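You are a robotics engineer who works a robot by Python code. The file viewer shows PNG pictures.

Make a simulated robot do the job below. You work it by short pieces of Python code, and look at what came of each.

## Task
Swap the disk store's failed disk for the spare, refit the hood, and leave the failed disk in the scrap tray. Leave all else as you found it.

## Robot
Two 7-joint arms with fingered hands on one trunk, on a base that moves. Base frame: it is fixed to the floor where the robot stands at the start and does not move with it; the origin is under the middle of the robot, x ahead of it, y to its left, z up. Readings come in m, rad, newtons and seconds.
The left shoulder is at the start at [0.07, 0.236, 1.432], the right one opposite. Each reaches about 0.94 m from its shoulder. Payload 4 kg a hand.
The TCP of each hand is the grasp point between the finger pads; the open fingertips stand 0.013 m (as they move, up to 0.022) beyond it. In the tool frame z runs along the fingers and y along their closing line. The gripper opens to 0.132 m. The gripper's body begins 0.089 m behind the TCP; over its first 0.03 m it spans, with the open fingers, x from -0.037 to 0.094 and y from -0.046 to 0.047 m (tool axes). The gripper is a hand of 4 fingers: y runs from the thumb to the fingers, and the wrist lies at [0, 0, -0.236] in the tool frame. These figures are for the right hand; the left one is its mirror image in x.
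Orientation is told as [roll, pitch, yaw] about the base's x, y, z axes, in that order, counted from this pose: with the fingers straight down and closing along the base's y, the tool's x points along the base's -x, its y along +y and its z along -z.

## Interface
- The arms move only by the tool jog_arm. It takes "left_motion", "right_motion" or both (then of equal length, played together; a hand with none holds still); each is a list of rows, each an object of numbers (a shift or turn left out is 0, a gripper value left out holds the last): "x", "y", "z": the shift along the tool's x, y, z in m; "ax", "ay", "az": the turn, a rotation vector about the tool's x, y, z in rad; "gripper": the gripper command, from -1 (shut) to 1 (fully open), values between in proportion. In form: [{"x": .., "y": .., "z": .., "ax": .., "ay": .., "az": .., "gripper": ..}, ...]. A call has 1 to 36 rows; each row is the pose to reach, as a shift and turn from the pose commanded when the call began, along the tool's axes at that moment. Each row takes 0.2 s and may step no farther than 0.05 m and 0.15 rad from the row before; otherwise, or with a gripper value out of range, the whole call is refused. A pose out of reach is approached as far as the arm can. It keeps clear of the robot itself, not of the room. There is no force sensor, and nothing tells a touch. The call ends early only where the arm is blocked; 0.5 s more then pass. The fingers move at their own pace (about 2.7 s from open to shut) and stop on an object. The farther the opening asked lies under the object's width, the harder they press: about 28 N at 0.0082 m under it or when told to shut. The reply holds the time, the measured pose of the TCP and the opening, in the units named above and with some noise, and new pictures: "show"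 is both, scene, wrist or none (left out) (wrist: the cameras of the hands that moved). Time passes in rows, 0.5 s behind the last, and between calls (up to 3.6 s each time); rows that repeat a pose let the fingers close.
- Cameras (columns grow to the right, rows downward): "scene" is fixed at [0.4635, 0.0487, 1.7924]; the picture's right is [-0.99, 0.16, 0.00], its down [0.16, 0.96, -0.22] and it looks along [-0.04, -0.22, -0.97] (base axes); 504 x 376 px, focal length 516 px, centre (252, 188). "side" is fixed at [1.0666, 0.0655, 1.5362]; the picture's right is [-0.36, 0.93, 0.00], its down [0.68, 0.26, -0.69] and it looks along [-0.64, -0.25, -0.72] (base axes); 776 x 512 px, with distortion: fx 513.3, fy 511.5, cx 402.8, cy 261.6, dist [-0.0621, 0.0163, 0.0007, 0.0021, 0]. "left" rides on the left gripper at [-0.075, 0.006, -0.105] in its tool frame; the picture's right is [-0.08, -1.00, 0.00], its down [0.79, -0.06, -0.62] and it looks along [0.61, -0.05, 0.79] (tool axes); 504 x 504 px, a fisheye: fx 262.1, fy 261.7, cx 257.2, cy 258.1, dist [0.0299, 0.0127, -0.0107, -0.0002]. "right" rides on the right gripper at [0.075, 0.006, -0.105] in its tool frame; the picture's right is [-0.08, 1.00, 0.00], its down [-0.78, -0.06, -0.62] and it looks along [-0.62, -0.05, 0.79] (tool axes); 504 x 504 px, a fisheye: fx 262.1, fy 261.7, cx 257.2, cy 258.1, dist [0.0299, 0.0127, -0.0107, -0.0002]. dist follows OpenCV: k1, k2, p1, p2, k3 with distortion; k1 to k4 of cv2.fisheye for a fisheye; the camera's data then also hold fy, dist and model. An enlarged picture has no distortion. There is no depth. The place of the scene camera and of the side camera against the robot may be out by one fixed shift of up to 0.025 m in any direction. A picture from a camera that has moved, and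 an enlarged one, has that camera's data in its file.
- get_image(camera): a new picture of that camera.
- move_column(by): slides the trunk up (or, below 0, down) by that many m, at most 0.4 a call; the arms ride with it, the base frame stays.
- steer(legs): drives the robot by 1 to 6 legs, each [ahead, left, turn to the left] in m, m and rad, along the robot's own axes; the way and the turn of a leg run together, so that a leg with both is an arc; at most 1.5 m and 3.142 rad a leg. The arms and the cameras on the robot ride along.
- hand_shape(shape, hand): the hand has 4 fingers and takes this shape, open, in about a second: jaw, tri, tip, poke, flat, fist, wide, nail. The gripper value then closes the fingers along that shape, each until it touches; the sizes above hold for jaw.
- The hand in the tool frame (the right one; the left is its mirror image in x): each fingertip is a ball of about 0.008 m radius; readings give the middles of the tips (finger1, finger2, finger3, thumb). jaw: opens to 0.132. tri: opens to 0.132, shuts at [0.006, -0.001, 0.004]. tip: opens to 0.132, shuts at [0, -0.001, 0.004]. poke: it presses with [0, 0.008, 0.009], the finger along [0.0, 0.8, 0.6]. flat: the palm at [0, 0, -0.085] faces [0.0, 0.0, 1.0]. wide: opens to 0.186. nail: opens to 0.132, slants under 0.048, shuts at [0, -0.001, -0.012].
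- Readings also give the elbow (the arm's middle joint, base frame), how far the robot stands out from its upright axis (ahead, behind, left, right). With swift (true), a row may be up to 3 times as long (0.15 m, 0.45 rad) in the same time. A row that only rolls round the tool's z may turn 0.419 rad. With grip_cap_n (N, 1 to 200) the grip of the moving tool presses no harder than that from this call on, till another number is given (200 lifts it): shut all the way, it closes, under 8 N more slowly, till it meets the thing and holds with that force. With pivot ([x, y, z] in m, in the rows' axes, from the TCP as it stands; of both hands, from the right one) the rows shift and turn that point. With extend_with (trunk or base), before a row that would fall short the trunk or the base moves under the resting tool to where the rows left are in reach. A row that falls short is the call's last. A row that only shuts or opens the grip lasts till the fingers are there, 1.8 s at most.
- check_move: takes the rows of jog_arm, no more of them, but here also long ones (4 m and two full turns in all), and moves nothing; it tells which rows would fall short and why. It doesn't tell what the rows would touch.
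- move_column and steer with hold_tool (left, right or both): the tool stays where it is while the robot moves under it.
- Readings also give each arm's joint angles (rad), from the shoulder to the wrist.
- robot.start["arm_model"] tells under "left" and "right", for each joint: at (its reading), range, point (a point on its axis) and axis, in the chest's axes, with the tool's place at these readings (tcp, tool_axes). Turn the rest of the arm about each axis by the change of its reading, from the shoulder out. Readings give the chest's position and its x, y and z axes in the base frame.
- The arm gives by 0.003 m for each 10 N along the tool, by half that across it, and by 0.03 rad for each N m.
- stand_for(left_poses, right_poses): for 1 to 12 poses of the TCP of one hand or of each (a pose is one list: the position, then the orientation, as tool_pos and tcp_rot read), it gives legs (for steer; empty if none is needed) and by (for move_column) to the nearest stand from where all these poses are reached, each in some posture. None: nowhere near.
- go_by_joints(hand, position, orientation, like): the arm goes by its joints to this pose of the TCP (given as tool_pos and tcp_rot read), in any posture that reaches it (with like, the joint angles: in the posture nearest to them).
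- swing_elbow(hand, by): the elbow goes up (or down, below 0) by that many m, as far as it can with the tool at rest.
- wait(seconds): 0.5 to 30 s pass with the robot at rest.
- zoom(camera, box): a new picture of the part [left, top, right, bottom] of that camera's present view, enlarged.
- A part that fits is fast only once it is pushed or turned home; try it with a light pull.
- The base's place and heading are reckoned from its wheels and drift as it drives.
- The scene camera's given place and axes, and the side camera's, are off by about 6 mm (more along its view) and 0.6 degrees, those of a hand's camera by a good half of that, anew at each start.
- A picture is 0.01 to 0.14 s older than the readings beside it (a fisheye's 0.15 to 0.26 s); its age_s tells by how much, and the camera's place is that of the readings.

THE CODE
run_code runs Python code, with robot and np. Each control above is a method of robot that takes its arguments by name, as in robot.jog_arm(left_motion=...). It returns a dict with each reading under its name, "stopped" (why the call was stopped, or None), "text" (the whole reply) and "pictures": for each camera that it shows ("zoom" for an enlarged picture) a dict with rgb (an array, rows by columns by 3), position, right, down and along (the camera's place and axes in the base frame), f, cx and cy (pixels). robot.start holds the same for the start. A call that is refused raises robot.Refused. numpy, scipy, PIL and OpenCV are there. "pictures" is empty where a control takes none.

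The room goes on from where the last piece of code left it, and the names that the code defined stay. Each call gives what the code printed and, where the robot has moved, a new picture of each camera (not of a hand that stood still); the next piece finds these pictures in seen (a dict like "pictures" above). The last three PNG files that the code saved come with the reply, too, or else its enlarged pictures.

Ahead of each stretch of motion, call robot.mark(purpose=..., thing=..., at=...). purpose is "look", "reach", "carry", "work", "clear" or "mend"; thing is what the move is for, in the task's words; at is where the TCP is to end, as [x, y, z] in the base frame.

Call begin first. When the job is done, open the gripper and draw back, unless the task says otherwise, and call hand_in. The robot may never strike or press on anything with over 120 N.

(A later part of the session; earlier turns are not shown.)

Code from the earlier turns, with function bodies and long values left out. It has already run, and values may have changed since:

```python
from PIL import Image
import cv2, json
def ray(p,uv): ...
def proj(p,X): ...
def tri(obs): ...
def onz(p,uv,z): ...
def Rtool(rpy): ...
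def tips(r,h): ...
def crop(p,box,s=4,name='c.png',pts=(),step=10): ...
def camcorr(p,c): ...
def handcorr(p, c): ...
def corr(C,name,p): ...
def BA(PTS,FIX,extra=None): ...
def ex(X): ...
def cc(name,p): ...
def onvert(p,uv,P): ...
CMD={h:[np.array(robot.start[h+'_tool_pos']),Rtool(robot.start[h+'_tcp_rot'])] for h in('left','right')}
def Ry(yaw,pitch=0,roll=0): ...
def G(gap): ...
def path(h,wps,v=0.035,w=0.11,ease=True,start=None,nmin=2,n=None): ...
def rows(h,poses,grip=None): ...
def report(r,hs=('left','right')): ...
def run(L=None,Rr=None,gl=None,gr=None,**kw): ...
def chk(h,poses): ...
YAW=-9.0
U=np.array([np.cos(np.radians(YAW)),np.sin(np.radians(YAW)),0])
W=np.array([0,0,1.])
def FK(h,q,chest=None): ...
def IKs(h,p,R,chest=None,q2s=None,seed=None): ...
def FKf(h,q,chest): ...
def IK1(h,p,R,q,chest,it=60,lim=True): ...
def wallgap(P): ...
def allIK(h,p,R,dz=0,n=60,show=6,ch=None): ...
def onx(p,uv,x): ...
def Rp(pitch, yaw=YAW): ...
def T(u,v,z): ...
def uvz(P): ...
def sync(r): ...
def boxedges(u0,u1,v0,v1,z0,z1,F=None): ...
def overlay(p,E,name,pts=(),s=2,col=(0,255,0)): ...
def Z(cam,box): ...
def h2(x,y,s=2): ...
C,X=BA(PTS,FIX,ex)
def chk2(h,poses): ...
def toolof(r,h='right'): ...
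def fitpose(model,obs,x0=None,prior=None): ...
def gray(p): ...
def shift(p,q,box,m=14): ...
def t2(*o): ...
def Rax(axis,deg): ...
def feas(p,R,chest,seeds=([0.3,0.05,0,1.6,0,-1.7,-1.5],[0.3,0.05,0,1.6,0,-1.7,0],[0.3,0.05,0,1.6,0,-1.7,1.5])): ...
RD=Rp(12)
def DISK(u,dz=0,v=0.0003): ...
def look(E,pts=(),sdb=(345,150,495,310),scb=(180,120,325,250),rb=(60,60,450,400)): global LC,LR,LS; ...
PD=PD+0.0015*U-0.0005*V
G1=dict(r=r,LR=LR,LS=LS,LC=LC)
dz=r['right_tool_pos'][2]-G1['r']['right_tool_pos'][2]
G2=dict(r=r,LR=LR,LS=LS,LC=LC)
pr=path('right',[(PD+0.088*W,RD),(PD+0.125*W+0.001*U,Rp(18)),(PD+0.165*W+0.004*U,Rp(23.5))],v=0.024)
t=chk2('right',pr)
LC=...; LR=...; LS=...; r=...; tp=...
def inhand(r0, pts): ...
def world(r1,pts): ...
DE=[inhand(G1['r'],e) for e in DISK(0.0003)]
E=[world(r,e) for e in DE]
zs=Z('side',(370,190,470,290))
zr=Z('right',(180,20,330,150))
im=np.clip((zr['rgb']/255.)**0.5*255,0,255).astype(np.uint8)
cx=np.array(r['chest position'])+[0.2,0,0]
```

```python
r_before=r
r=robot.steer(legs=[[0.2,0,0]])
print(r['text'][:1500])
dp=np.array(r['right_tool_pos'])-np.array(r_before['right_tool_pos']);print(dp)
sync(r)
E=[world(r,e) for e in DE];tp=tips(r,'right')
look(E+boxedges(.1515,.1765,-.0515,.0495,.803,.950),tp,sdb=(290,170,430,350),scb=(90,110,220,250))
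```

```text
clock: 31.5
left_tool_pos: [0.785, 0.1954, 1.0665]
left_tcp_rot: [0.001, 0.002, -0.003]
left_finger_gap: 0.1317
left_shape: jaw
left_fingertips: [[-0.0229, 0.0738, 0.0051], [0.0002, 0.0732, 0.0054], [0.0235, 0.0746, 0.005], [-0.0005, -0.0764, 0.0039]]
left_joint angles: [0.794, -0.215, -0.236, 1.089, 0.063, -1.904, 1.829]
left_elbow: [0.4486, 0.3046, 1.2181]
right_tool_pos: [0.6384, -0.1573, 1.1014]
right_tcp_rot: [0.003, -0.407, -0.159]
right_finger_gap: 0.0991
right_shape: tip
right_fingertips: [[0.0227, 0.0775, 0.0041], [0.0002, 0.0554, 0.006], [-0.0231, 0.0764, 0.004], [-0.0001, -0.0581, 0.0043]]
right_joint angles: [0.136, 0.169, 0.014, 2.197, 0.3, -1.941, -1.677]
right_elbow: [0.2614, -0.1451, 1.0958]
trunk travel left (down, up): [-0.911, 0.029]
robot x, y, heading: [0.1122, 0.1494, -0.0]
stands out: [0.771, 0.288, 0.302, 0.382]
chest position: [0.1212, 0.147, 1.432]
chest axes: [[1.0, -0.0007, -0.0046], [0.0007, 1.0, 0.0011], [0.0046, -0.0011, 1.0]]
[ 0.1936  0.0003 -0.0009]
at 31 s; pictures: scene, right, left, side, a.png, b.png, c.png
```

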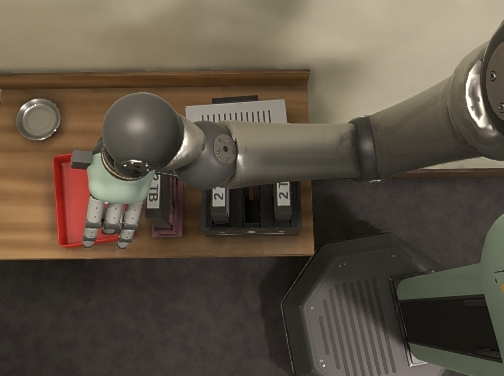

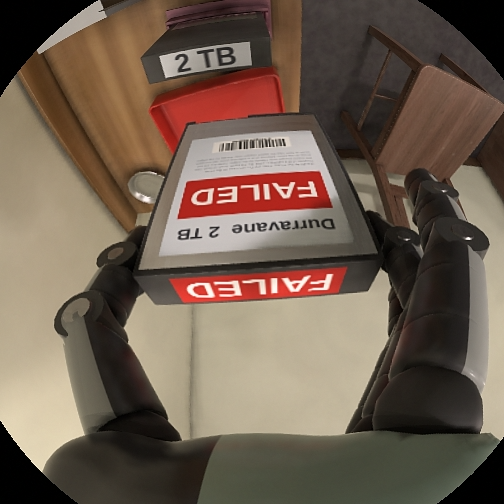

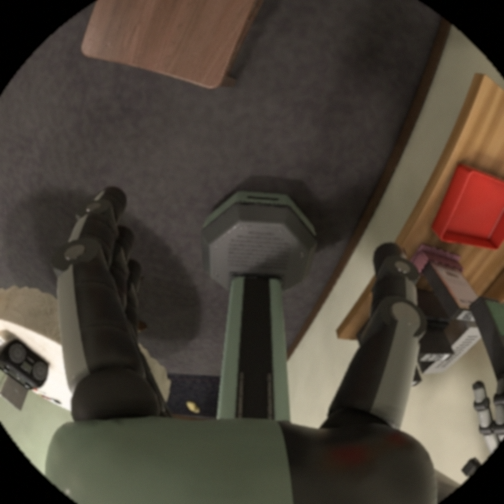

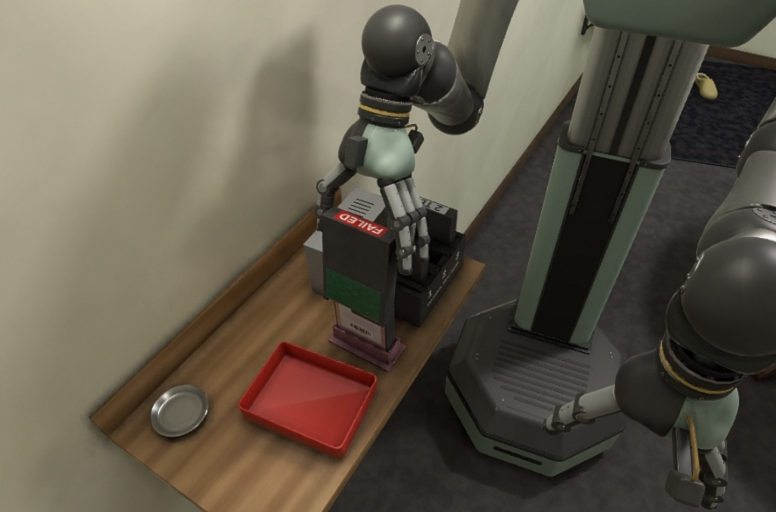

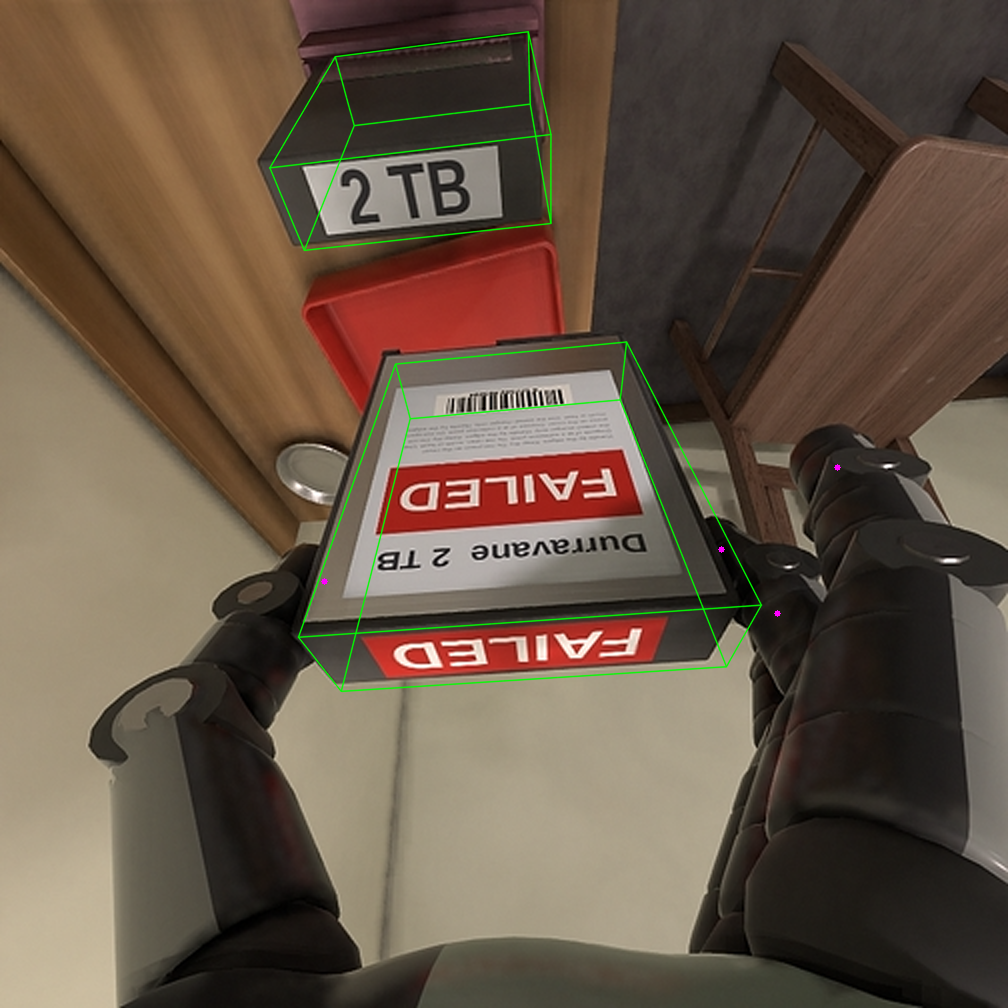

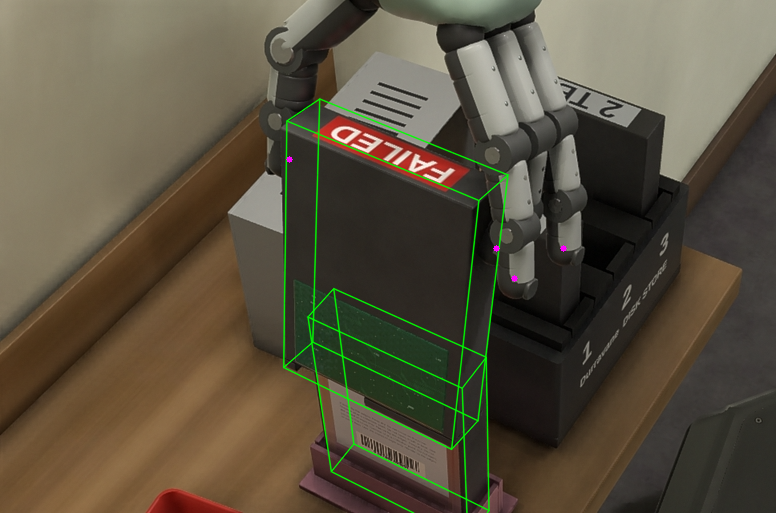

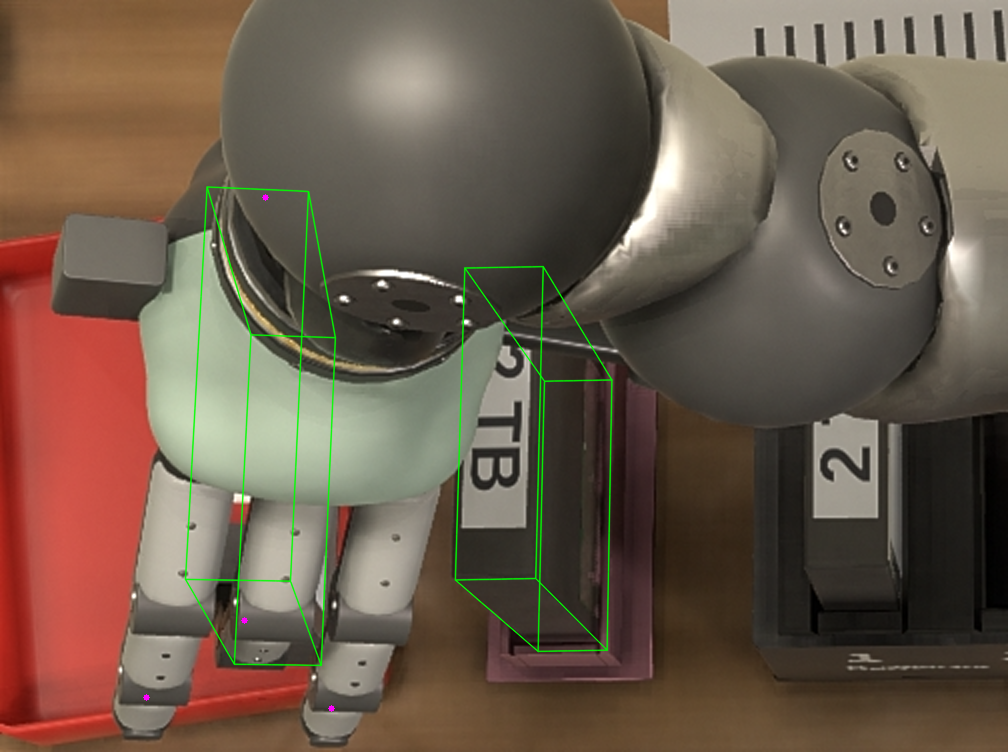

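```python
TY=-1.3
EX=np.array([np.cos(np.radians(TY)),np.sin(np.radians(TY)),0]);EY=np.array([-EX[1],EX[0],0])
TC=np.array([0.7393,-0.2197,0])
def TT(a,b,z): return TC+a*EX+b*EY+z*W
TRAYE=boxedges(-.066,.066,-.089,.089,0.801,0.837,TT)
ZF=0.802
def pinch_at(alpha,yc):
    a=np.radians(alpha);return TT(0,yc+0.117*np.sin(a)-0.0125*np.cos(a),ZF+0.117*np.cos(a)+0.0125*np.sin(a))
TIP=np.array([0,-0.0013,0.0052])
def tcp_for(pin,R): return pin-R@TIP
Rt=Rp(40,-90+TY)
off=np.array([-0.001,-0.002,0])
Pt=tcp_for(pinch_at(28,-0.055),Rt)+off
pr=path('right',[([0.70,-0.185,1.082],Rp(25,-28)),([0.734,-0.212,1.015],Rp(29,-65)),(Pt+[0,0.002,0.045],Rp(37,-89)),(Pt+0.012*W,Rt)],v=0.03,w=0.12)
Re=Rp(20,-90+TY);Pe=tcp_for(pinch_at(72,-0.072),Re)+off
t=chk2('right',pr+[(Pt,Rt),(Pe,Re)]);print(len(pr),t,Pt,Pe)
if 'every' in t:
    r=run(Rr=pr)
    E=[world(r,e) for e in DE];tp=tips(r,'right');print('lowest',min(x[2] for e in E for x in e))
    look(E+TRAYE,tp,sdb=(220,270,410,470),scb=(20,115,190,265),rb=(40,20,470,400))
```

```text
15 every row is in reach [ 0.7394 -0.2295  0.9152] [ 0.7404 -0.1845  0.8549]
t 35.6 stopped None chest [0.1214, 0.1467, 1.432]
right pos [0.7389, -0.231, 0.9269] rot [0.007, -0.696, -1.594] gap 0.099 err [-0.0005 -0.0015 -0.0003] [ 0.002  -0.0054  0.004 ] 
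   elbow [0.4062, -0.1774, 1.1801] q [0.661, 0.333, -0.838, 1.021, 0.571, -1.716, -0.079] 
   tips [[0.0227, 0.0775, 0.0041], [0.0002, 0.0554, 0.006], [-0.0231, 0.0764, 0.004], [-0.0001, -0.0581, 0.0043]]
lowest 0.8131421601014118
at 36 s; pictures: scene, right, side, a.png, b.png, c.png
```

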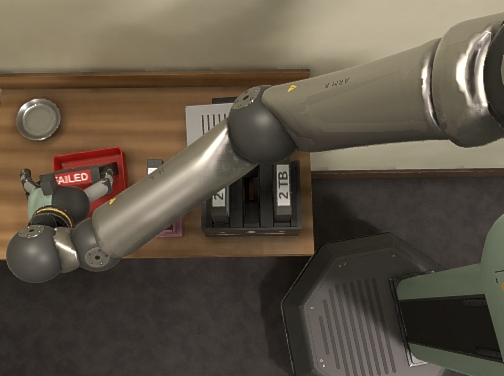

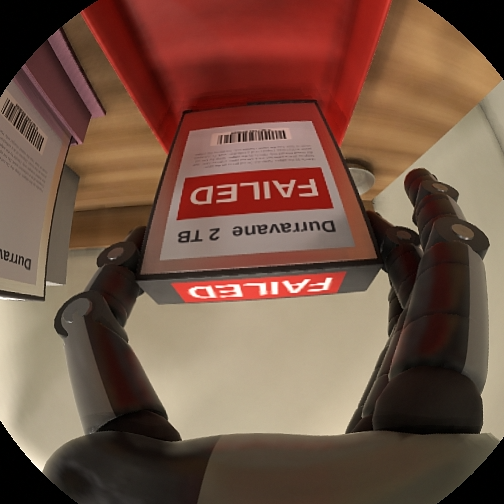

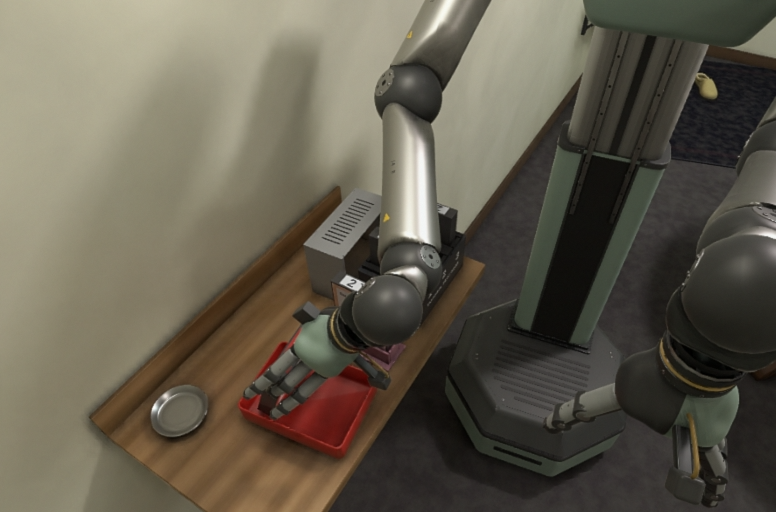

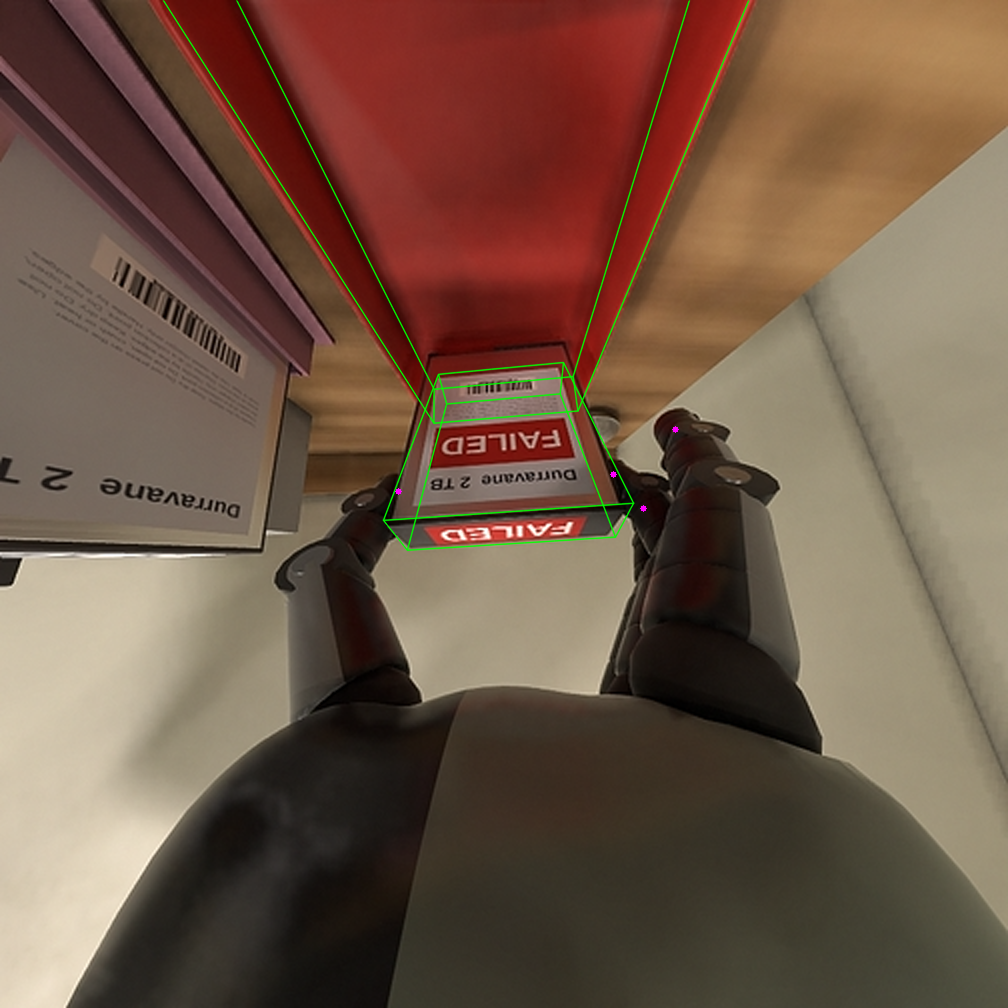

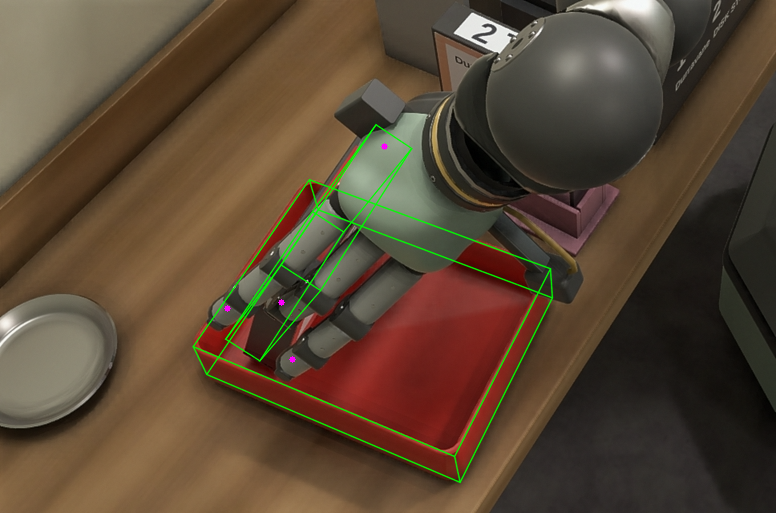

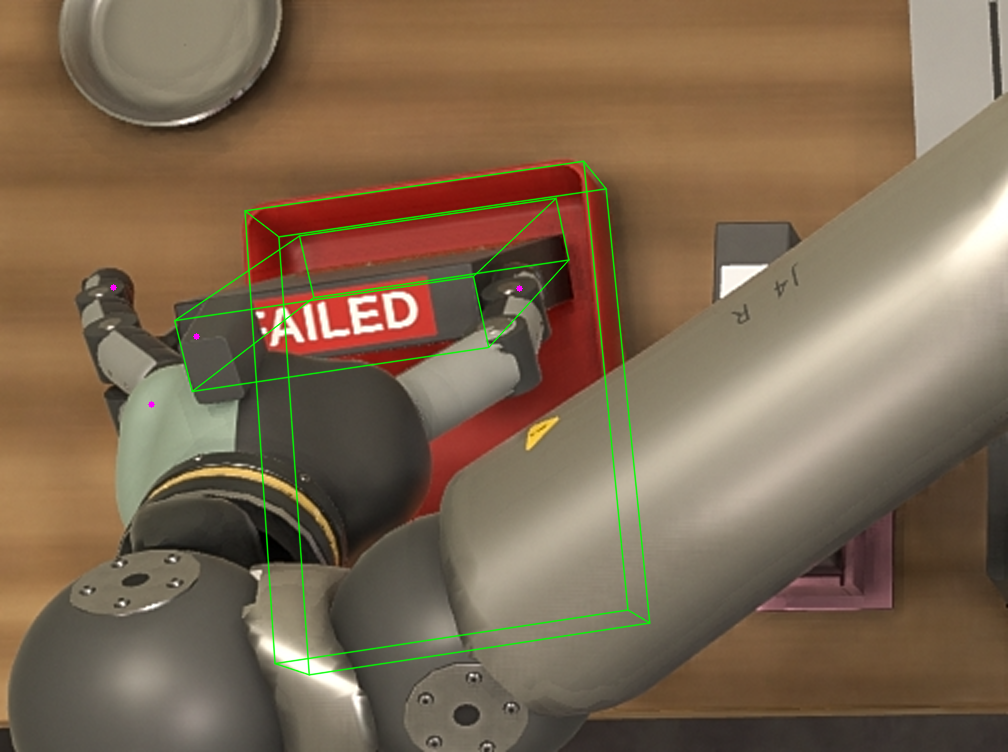

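```python
off=np.array([-0.001,0.0005,0])
wps=[]
for al,yc,tl_,dz_ in [(21.5,-0.056,39.5,0.002),(30,-0.059,37,0),(42,-0.063,32,0),(55,-0.068,26,0),(65,-0.071,21,0),(72,-0.072,18,0)]:
    R_=Rp(tl_,-90+TY);wps.append((tcp_for(pinch_at(al,yc),R_)+off+dz_*W,R_))
pr=path('right',wps,v=0.013,w=0.06)
t=chk2('right',pr);print(len(pr),t)
if 'every' in t:
    r=run(Rr=pr)
    tp=tips(r,'right');print(tp)
    look(TRAYE,tp,sdb=(220,270,410,470),scb=(20,115,190,265),rb=(40,20,470,400))
```

```text
10 every row is in reach
t 38.1 stopped None chest [0.1205, 0.1485, 1.4325]
right pos [0.7387, -0.1828, 0.8576] rot [0.004, -0.321, -1.594] gap 0.0991 err [-0.0017 -0.0006  0.0026] [-0.0069 -0.0036  0.0007] 
   elbow [0.3881, -0.1292, 1.1492] q [0.539, 0.143, -0.318, 0.948, 0.436, -1.487, -0.213] 
   tips [[0.0227, 0.0775, 0.0041], [0.0002, 0.0554, 0.006], [-0.0231, 0.0764, 0.004], [-0.0001, -0.0581, 0.0043]]
[array([ 0.8167, -0.1643,  0.8468]), array([ 0.7941, -0.1857,  0.8521]), array([ 0.8146, -0.2077,  0.8614]), array([ 0.6806, -0.183 ,  0.8533])]
at 38 s; pictures: scene, right, side, a.png, b.png, c.png
```

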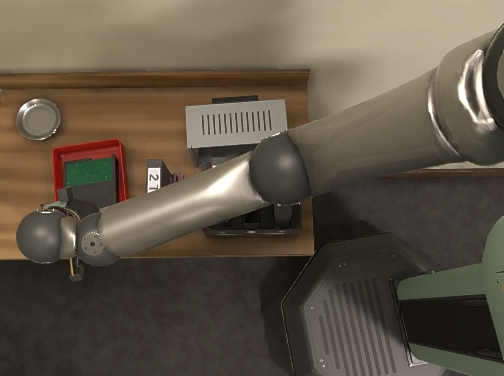

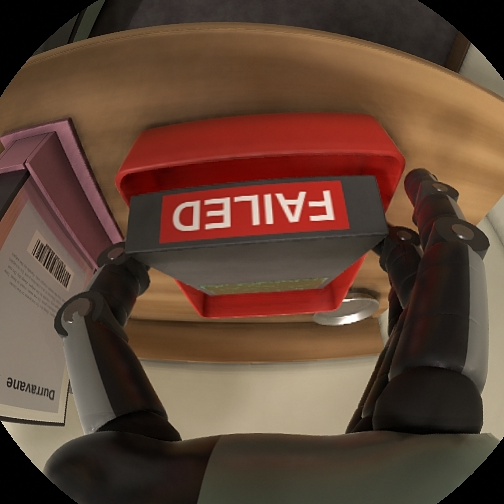

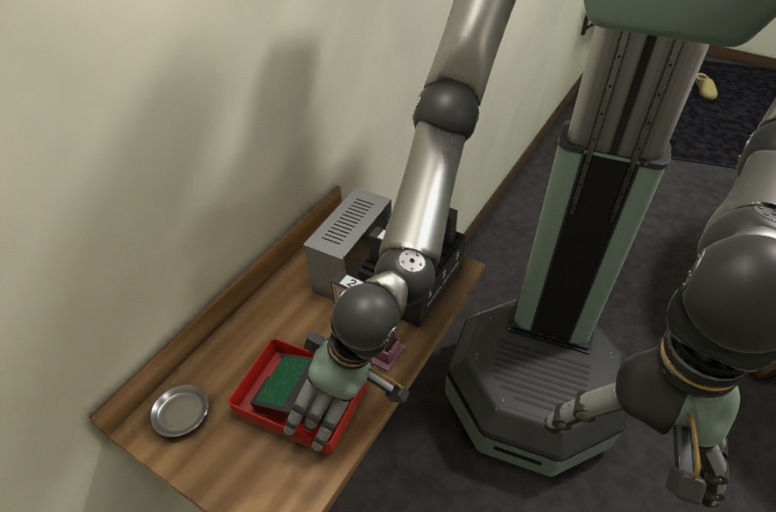

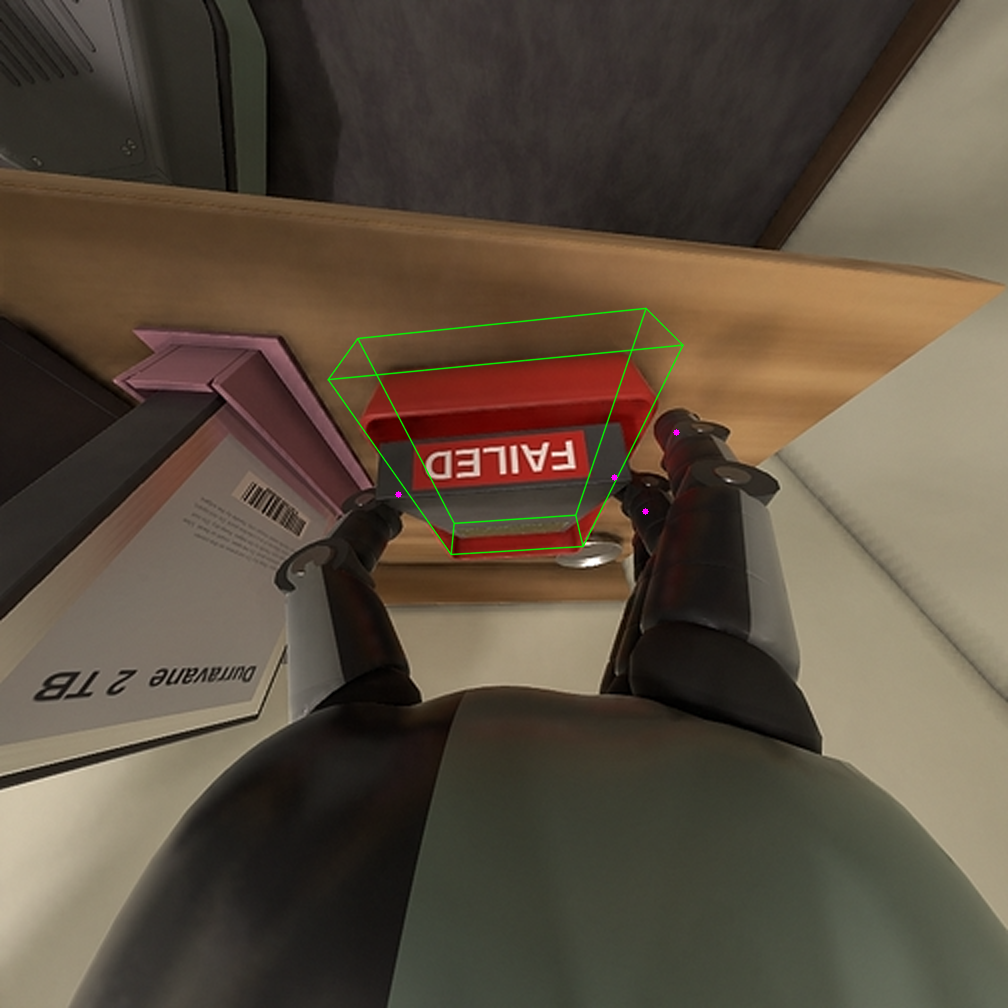

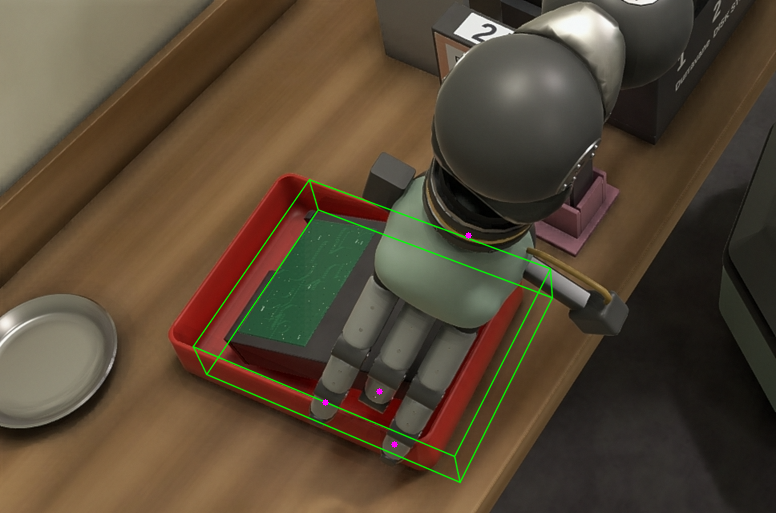

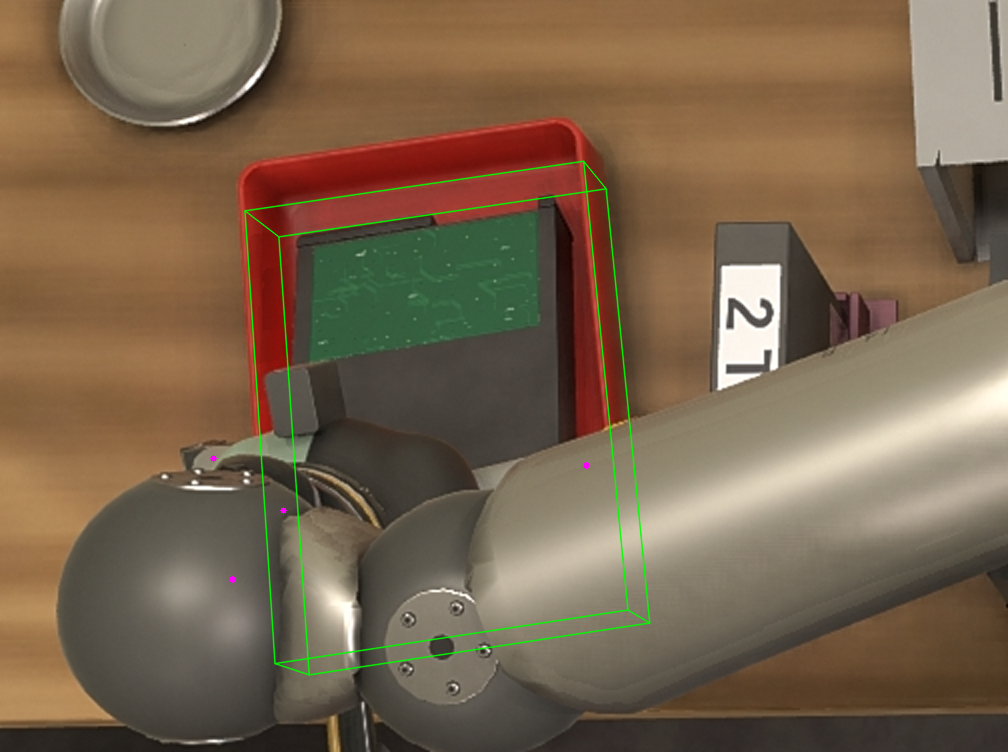

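```python
def tray_ab(P): P=np.array(P)-TC;return np.array([P@EX,P@EY,P[2]])
RR=Z('right',(100,95,420,325));SS=Z('side',(225,335,375,465))
print('tray far rim',tray_ab(onz(cc('scene',LC),h2(400,141),0.837)))
print('foot top edge',t2((cc('scene',LC),h2(298,242)),(cc('side',LS),(226,341))),tray_ab(tri([(cc('scene',LC),h2(298,242)),(cc('side',LS),(226,341))])[0]))
Image.fromarray(cv2.resize(np.clip((RR['rgb']/255.)**0.7*255,0,255).astype(np.uint8),None,fx=2,fy=2,interpolation=cv2.INTER_CUBIC)).save('a.png')
Image.fromarray(np.clip((SS['rgb']/255.)**0.7*255,0,255).astype(np.uint8)).save('b.png')
```

```text
tray far rim [ 0.0041 -0.1079  0.837 ]
foot top edge (array([ 0.3677, -0.0859,  0.8243]), [0.0006, 0.0006]) [ 0.0508 -0.078   0.8243]
at 38 s; pictures: a.png, b.png
```

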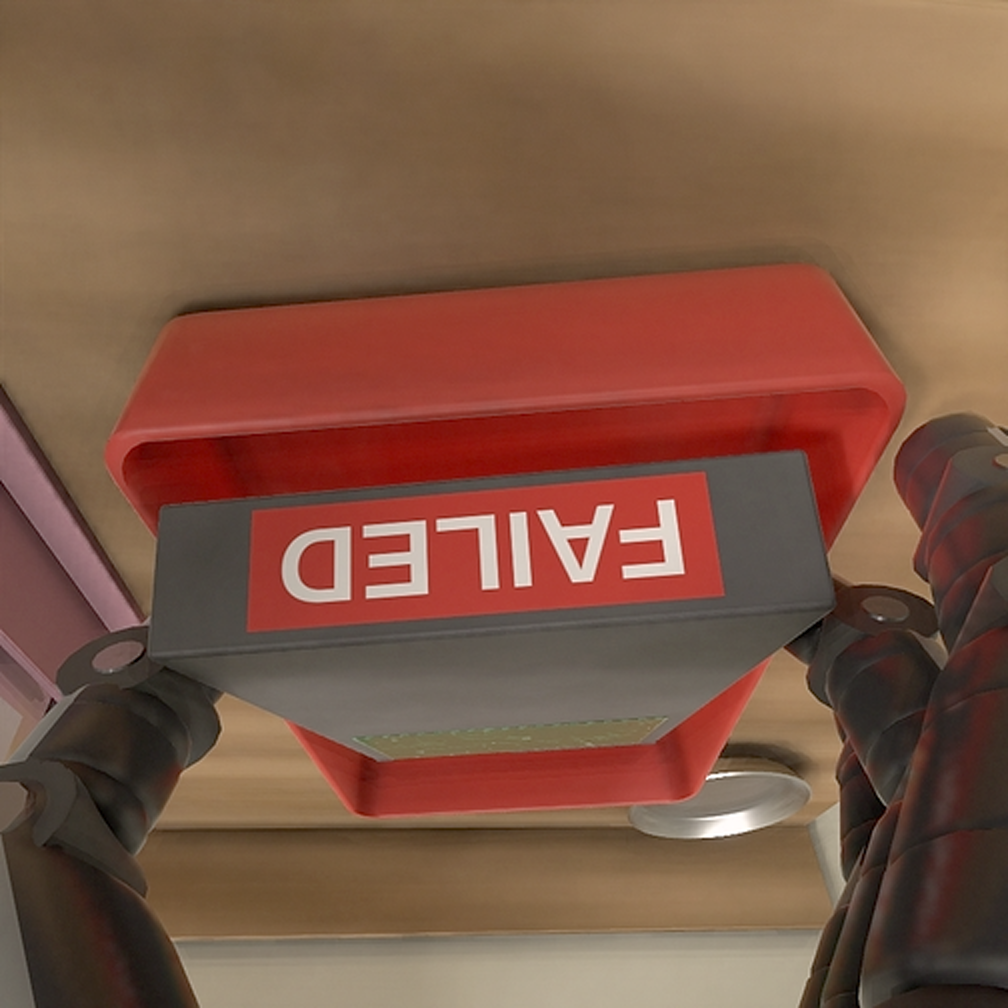

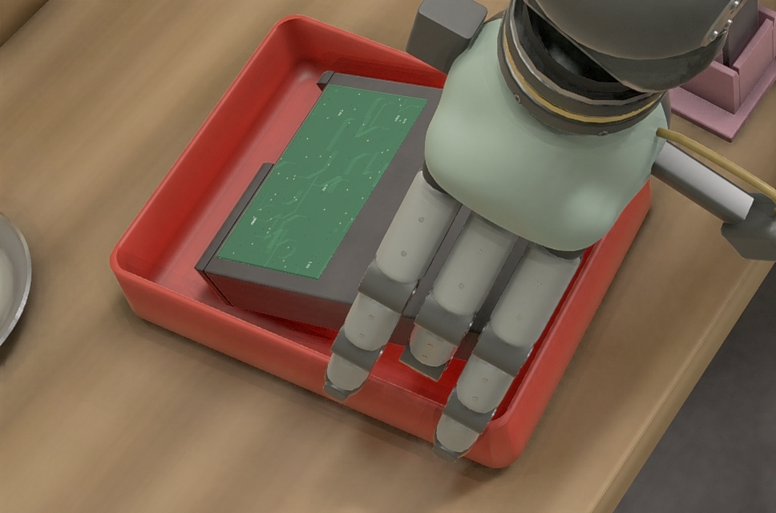

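```python
rc=cc('right',RR)
def two(p,a,b,w,axis):  # two points 'w' apart along 'axis'
    o,d1=ray(p,a);_,d2=ray(p,b)
    s=np.linalg.lstsq(np.c_[-d1,d2],w*axis,rcond=None)[0]
    return tray_ab(o+s[0]*d1),tray_ab(o+s[1]*d2)
print('lower edge',two(rc,h2(160,505),h2(805,450),0.101,EX))
print('upper edge',two(rc,h2(149,657),h2(835,604),0.101,EX))
print('rim inner',[tray_ab(onz(rc,h2(*uv),0.837)) for uv in[(200,438),(500,415),(820,389),(122,470),(888,410)]])
print('far rim',[tray_ab(onz(rc,h2(*uv),0.837)) for uv in[(370,815),(680,800)]])
ss=cc('side',SS)
print('side rim',[tray_ab(onz(ss,uv,0.837)) for uv in[(112,262),(290,17),(503,428),(560,335)]])
print('foot',[tray_ab(onz(ss,uv,0.825)) for uv in[(196,267),(325,72)]])
```

```text
lower edge (array([-0.0535,  0.0672,  0.8497]), array([0.0475, 0.0673, 0.8496]))
upper edge (array([-0.0535,  0.0584,  0.8732]), array([0.0475, 0.0587, 0.8728]))
rim inner [array([-0.0486,  0.0699,  0.837 ]), array([0.0016, 0.0693, 0.837 ]), array([0.0532, 0.0689, 0.837 ]), array([-0.0648,  0.065 ,  0.837 ]), array([0.0661, 0.0639, 0.837 ])]
far rim [array([-0.0612, -0.1021,  0.837 ]), array([ 0.0604, -0.1058,  0.837 ])]
side rim [array([ 0.0654, -0.1061,  0.837 ]), array([-0.0632, -0.1048,  0.837 ]), array([0.066 , 0.0708, 0.837 ]), array([0.0246, 0.0736, 0.837 ])]
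foot [array([ 0.05  , -0.0799,  0.825 ]), array([-0.0505, -0.0814,  0.825 ])]
at 38 s; pictures: none, as the robot has not moved
```

```python
robot.mark(purpose='mend',thing='failed disk',at=[0.742,-0.192,0.854])
pin_cmd=CMD['right'][0]+CMD['right'][1]@TIP
pin_meas=np.mean([tips(r,'right')[i] for i in(1,3)],axis=0)
print(tray_ab(pin_cmd),tray_ab(pin_meas))
a0=tray_ab(pin_cmd)[0]
def arc(al,yc,tl_,dz_=0,da=0):
    ph=np.radians(90-al+6.1);R_=Rp(tl_,-90+TY)
    return (tcp_for(TT(a0+da,yc+0.1185*np.cos(ph),0.8005+0.1185*np.sin(ph)+dz_),R_),R_)
up=path('right',[arc(58,-0.071,22),arc(44,-0.071,28),arc(30,-0.071,34),arc(21.5,-0.073,38,0.003,0.001),arc(21,-0.081,39,0.003,0.002)],v=0.02,w=0.08)
dn=path('right',[arc(22,-0.0805,38.5,0,0.002),arc(34,-0.0802,34,0,0.002),arc(48,-0.080,28,0,0.002),arc(62,-0.080,21,0,0.002),arc(72,-0.080,16,0,0.002)],v=0.016,w=0.07,start=up[-1])
pr=up+dn
t=chk2('right',pr);print(len(up),len(dn),t)
if 'every' in t:
    r=run(Rr=pr)
    RR=Z('right',(100,95,420,325));SS=Z('side',(225,335,375,465))
    Image.fromarray(cv2.resize(np.clip((RR['rgb']/255.)**0.7*255,0,255).astype(np.uint8),None,fx=2,fy=2,interpolation=cv2.INTER_CUBIC)).save('a.png')
    Image.fromarray(np.clip((SS['rgb']/255.)**0.7*255,0,255).astype(np.uint8)).save('b.png')
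```

```text
[-0.001   0.0359  0.85  ] [-0.0028  0.0353  0.8527]
8 9 every row is in reach
t 41.8 stopped None chest [0.1207, 0.148, 1.4325]
right pos [0.7401, -0.1904, 0.8541] rot [0.003, -0.281, -1.59] gap 0.0991 err [-0.0022 -0.0002  0.0002] [-0.0018 -0.0028  0.0043] 
   elbow [0.3869, -0.1275, 1.1514] q [0.538, 0.14, -0.248, 0.942, 0.391, -1.478, -0.227] 
   tips [[0.0227, 0.0775, 0.0041], [0.0002, 0.0554, 0.006], [-0.0231, 0.0764, 0.004], [-0.0001, -0.0581, 0.0043]]
at 42 s; pictures: scene, right, side, a.png, b.png
```

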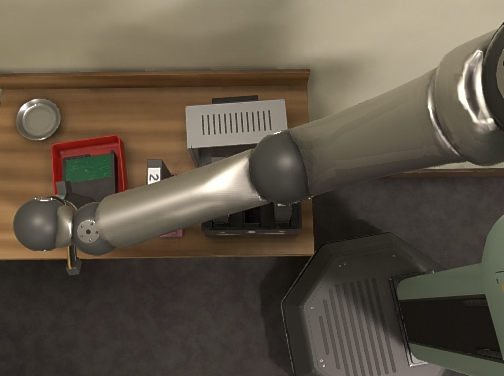

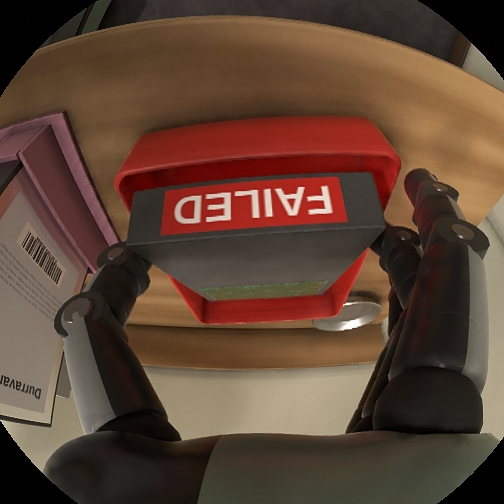

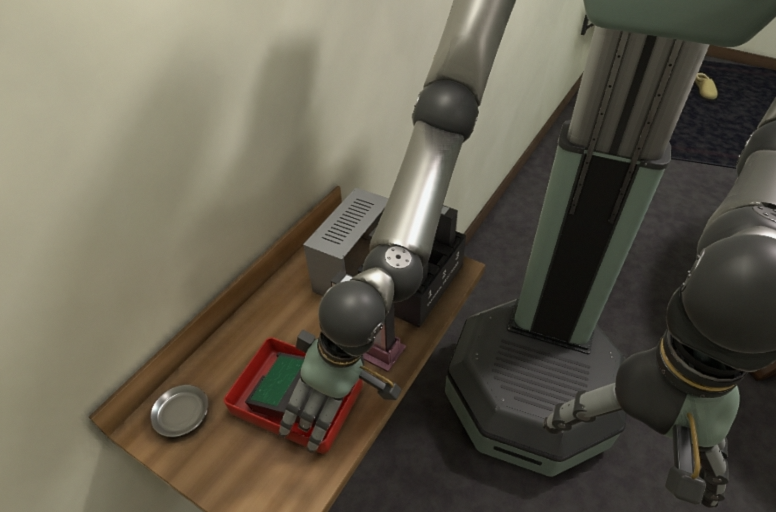

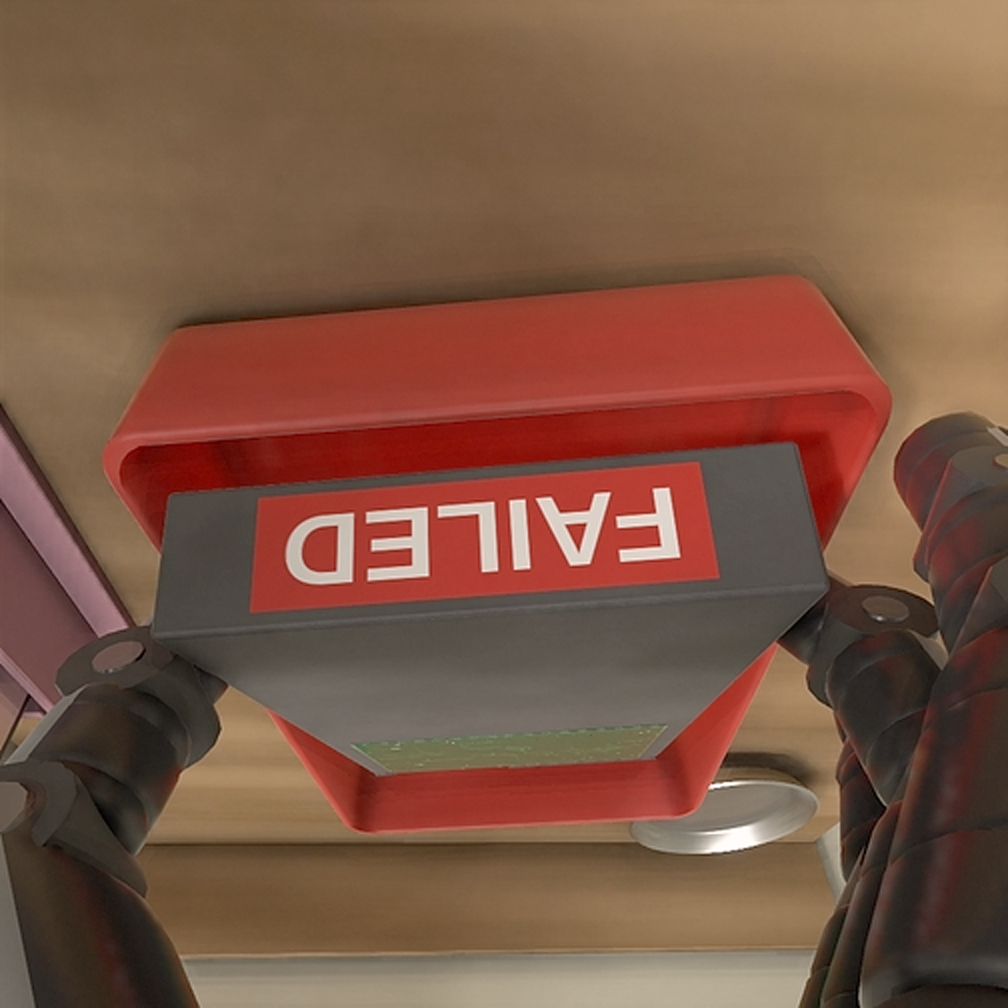

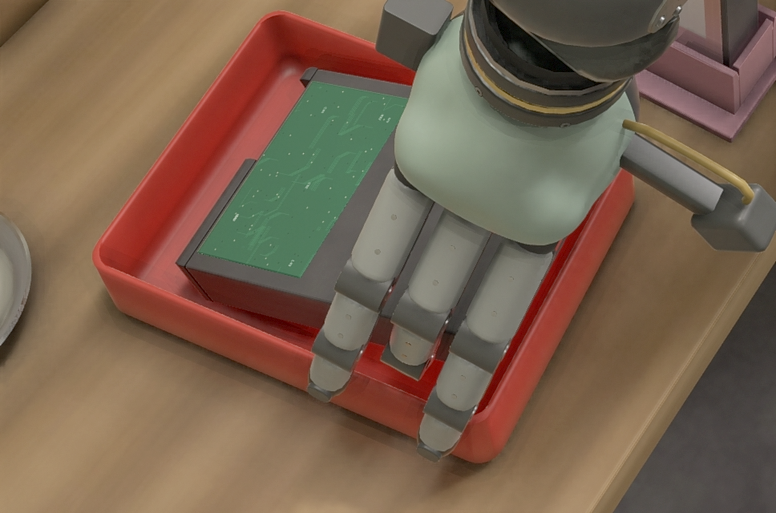

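```python
rc=cc('right',RR)
print('lower edge',two(rc,h2(168,493),h2(797,442),0.101,EX))
print('upper edge',two(rc,h2(154,641),h2(829,588),0.101,EX))
print('rim inner',[tray_ab(onz(rc,h2(*uv),0.837)) for uv in[(200,440),(500,417),(820,392),(120,472),(874,412)]])
print('far rim',[tray_ab(onz(rc,h2(*uv),0.837)) for uv in[(370,831),(680,815)]])
ss=cc('side',SS)
print('side rim',[tray_ab(onz(ss,uv,0.837)) for uv in[(95,258),(276,13),(486,424),(545,330)]])
print('foot',[tray_ab(onz(ss,uv,0.825)) for uv in[(177,263),(309,68)]])
print([tray_ab(x) for x in tips(r,'right')])
zc_=Z('scene',(40,125,140,215))
```

```text
lower edge (array([-0.053 ,  0.0599,  0.8449]), array([0.048 , 0.0599, 0.8449]))
upper edge (array([-0.0529,  0.051 ,  0.8688]), array([0.0481, 0.0515, 0.8682]))
rim inner [array([-0.0477,  0.0639,  0.837 ]), array([0.002 , 0.0635, 0.837 ]), array([0.0531, 0.0631, 0.837 ]), array([-0.0641,  0.0592,  0.837 ]), array([0.0632, 0.0587, 0.837 ])]
far rim [array([-0.0593, -0.1059,  0.837 ]), array([ 0.0587, -0.1072,  0.837 ])]
side rim [array([ 0.0666, -0.1134,  0.837 ]), array([-0.0627, -0.1117,  0.837 ]), array([0.0671, 0.0642, 0.837 ]), array([0.025 , 0.0673, 0.837 ])]
foot [array([ 0.0514, -0.088 ,  0.825 ]), array([-0.0496, -0.089 ,  0.825 ])]
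[array([0.0776, 0.0503, 0.8441]), array([0.0556, 0.0281, 0.8484]), array([0.0766, 0.0063, 0.8569]), array([-0.0579,  0.0278,  0.8498])]
at 42 s; pictures: 134_zoom.png
```

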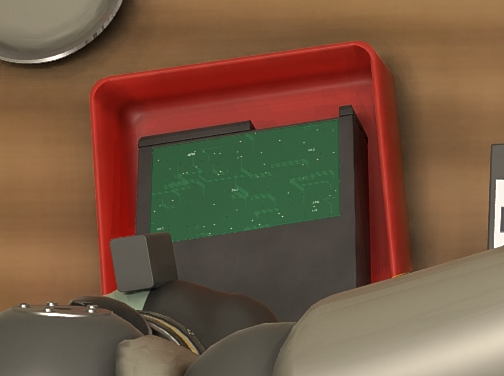

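```python
p0,R0_=CMD['right'][0].copy(),CMD['right'][1].copy()
robot.mark(purpose='clear',thing='failed disk',at=[float(v) for v in p0+0.03*W])
r=run(Rr=[(p0,R0_),(p0+0.004*W,R0_),(p0+0.016*W,R0_)],gr=G(0.116))
SS=Z('side',(215,325,385,470));RR=Z('right',(100,95,420,335));zc_=Z('scene',(40,125,140,215))
```

```text
t 43.7 stopped None chest [0.12, 0.1481, 1.4325]
right pos [0.7417, -0.1914, 0.8721] rot [0.001, -0.277, -1.592] gap 0.1173 err [-0.0006 -0.0012  0.0022] [ 0.0022 -0.001   0.0018] 
   elbow [0.3835, -0.1316, 1.15] q [0.536, 0.154, -0.255, 0.993, 0.396, -1.531, -0.234] 
   tips [[0.0231, 0.1019, -0.0115], [-0.0005, 0.0659, 0.0056], [-0.0238, 0.0995, -0.0096], [0.0005, -0.0679, 0.004]]
at 44 s; pictures: scene, right, side, 136_zoom.png, 137_zoom.png, 138_zoom.png
```

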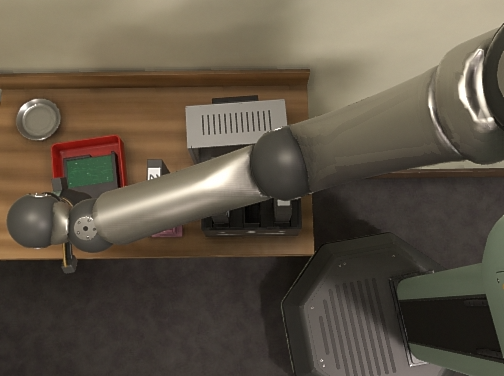

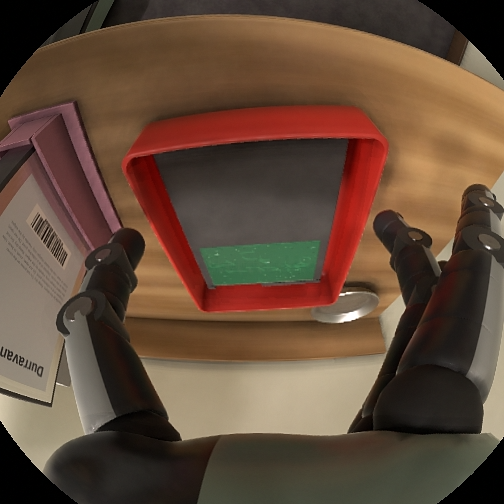

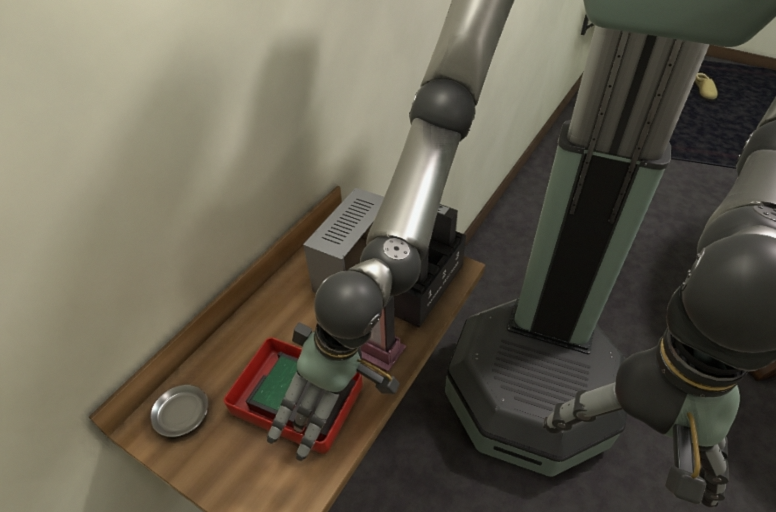

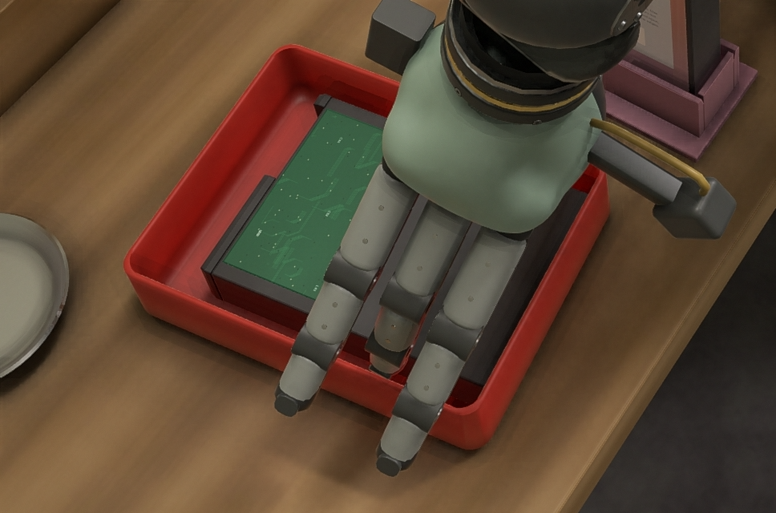

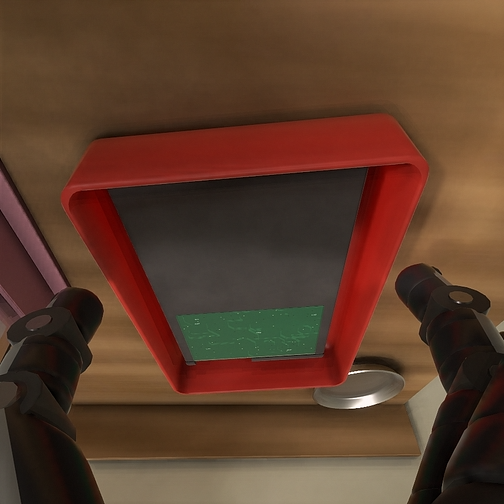

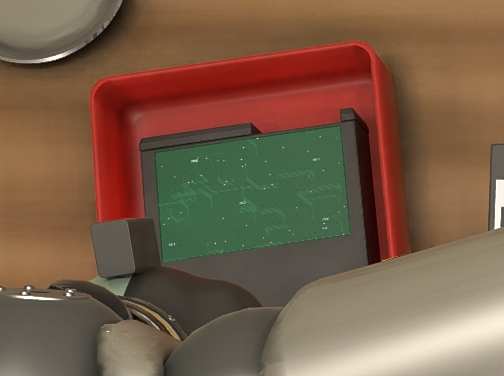

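```python
SP=(X['sA']+X['sB']+X['sC']+X['sD'])/4;print(SP,uvz(SP))
delta=np.array([0.003,0.001,0])
RS=Rp(0,YAW-180)
PS=tcp_for(np.array([SP[0],SP[1],0.920]),RS)-delta
robot.mark(purpose='reach',thing='spare disk',at=[float(v) for v in PS])
pr=path('right',[([0.738,-0.195,0.925],Rp(10,-115)),([0.705,-0.199,0.95],Rp(2,-165)),(PS+0.05*U+0.022*W,RS),(PS+0.012*W,RS)],v=0.028,w=0.135)
t=chk2('right',pr+[(PS,RS),(PS+0.045*W,RS)]);print(len(pr),t)
us,vs,_=uvz(SP)
SPE=boxedges(us-.0125,us+.0125,vs-.0505,vs+.0505,.803,.950)
if 'every' in t:
    r=run(Rr=pr,gr=G(0.122))
    tp=tips(r,'right');print([uvz(x) for x in tp])
    look(SPE,tp,sdb=(300,225,430,375),scb=(100,120,220,250),rb=(60,60,450,400))
```

```text
[ 0.6012 -0.1833  0.9502] [ 0.1648 -0.0012  0.9502]
20 every row is in reach
t 48.9 stopped None chest [0.1195, 0.1479, 1.4321]
right pos [0.5979, -0.185, 0.9379] rot [-0.004, 0.001, 2.989] gap 0.1225 err [-0.0001  0.0006  0.0007] [ 0.0038 -0.0016  0.0045] 
   elbow [0.2686, -0.1928, 1.1098] q [0.168, 0.326, -0.213, 1.705, 1.018, -1.988, 0.916] 
   tips [[0.0231, 0.1019, -0.0115], [0.0003, 0.0692, 0.0059], [-0.0238, 0.0995, -0.0096], [0.0003, -0.0709, 0.0043]]
[array([ 0.1854, -0.1052,  0.949 ]), array([ 0.1624, -0.0725,  0.9317]), array([ 0.1385, -0.103 ,  0.9471]), array([0.1618, 0.0676, 0.9339])]
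at 49 s; pictures: scene, right, side, a.png, b.png, c.png
```

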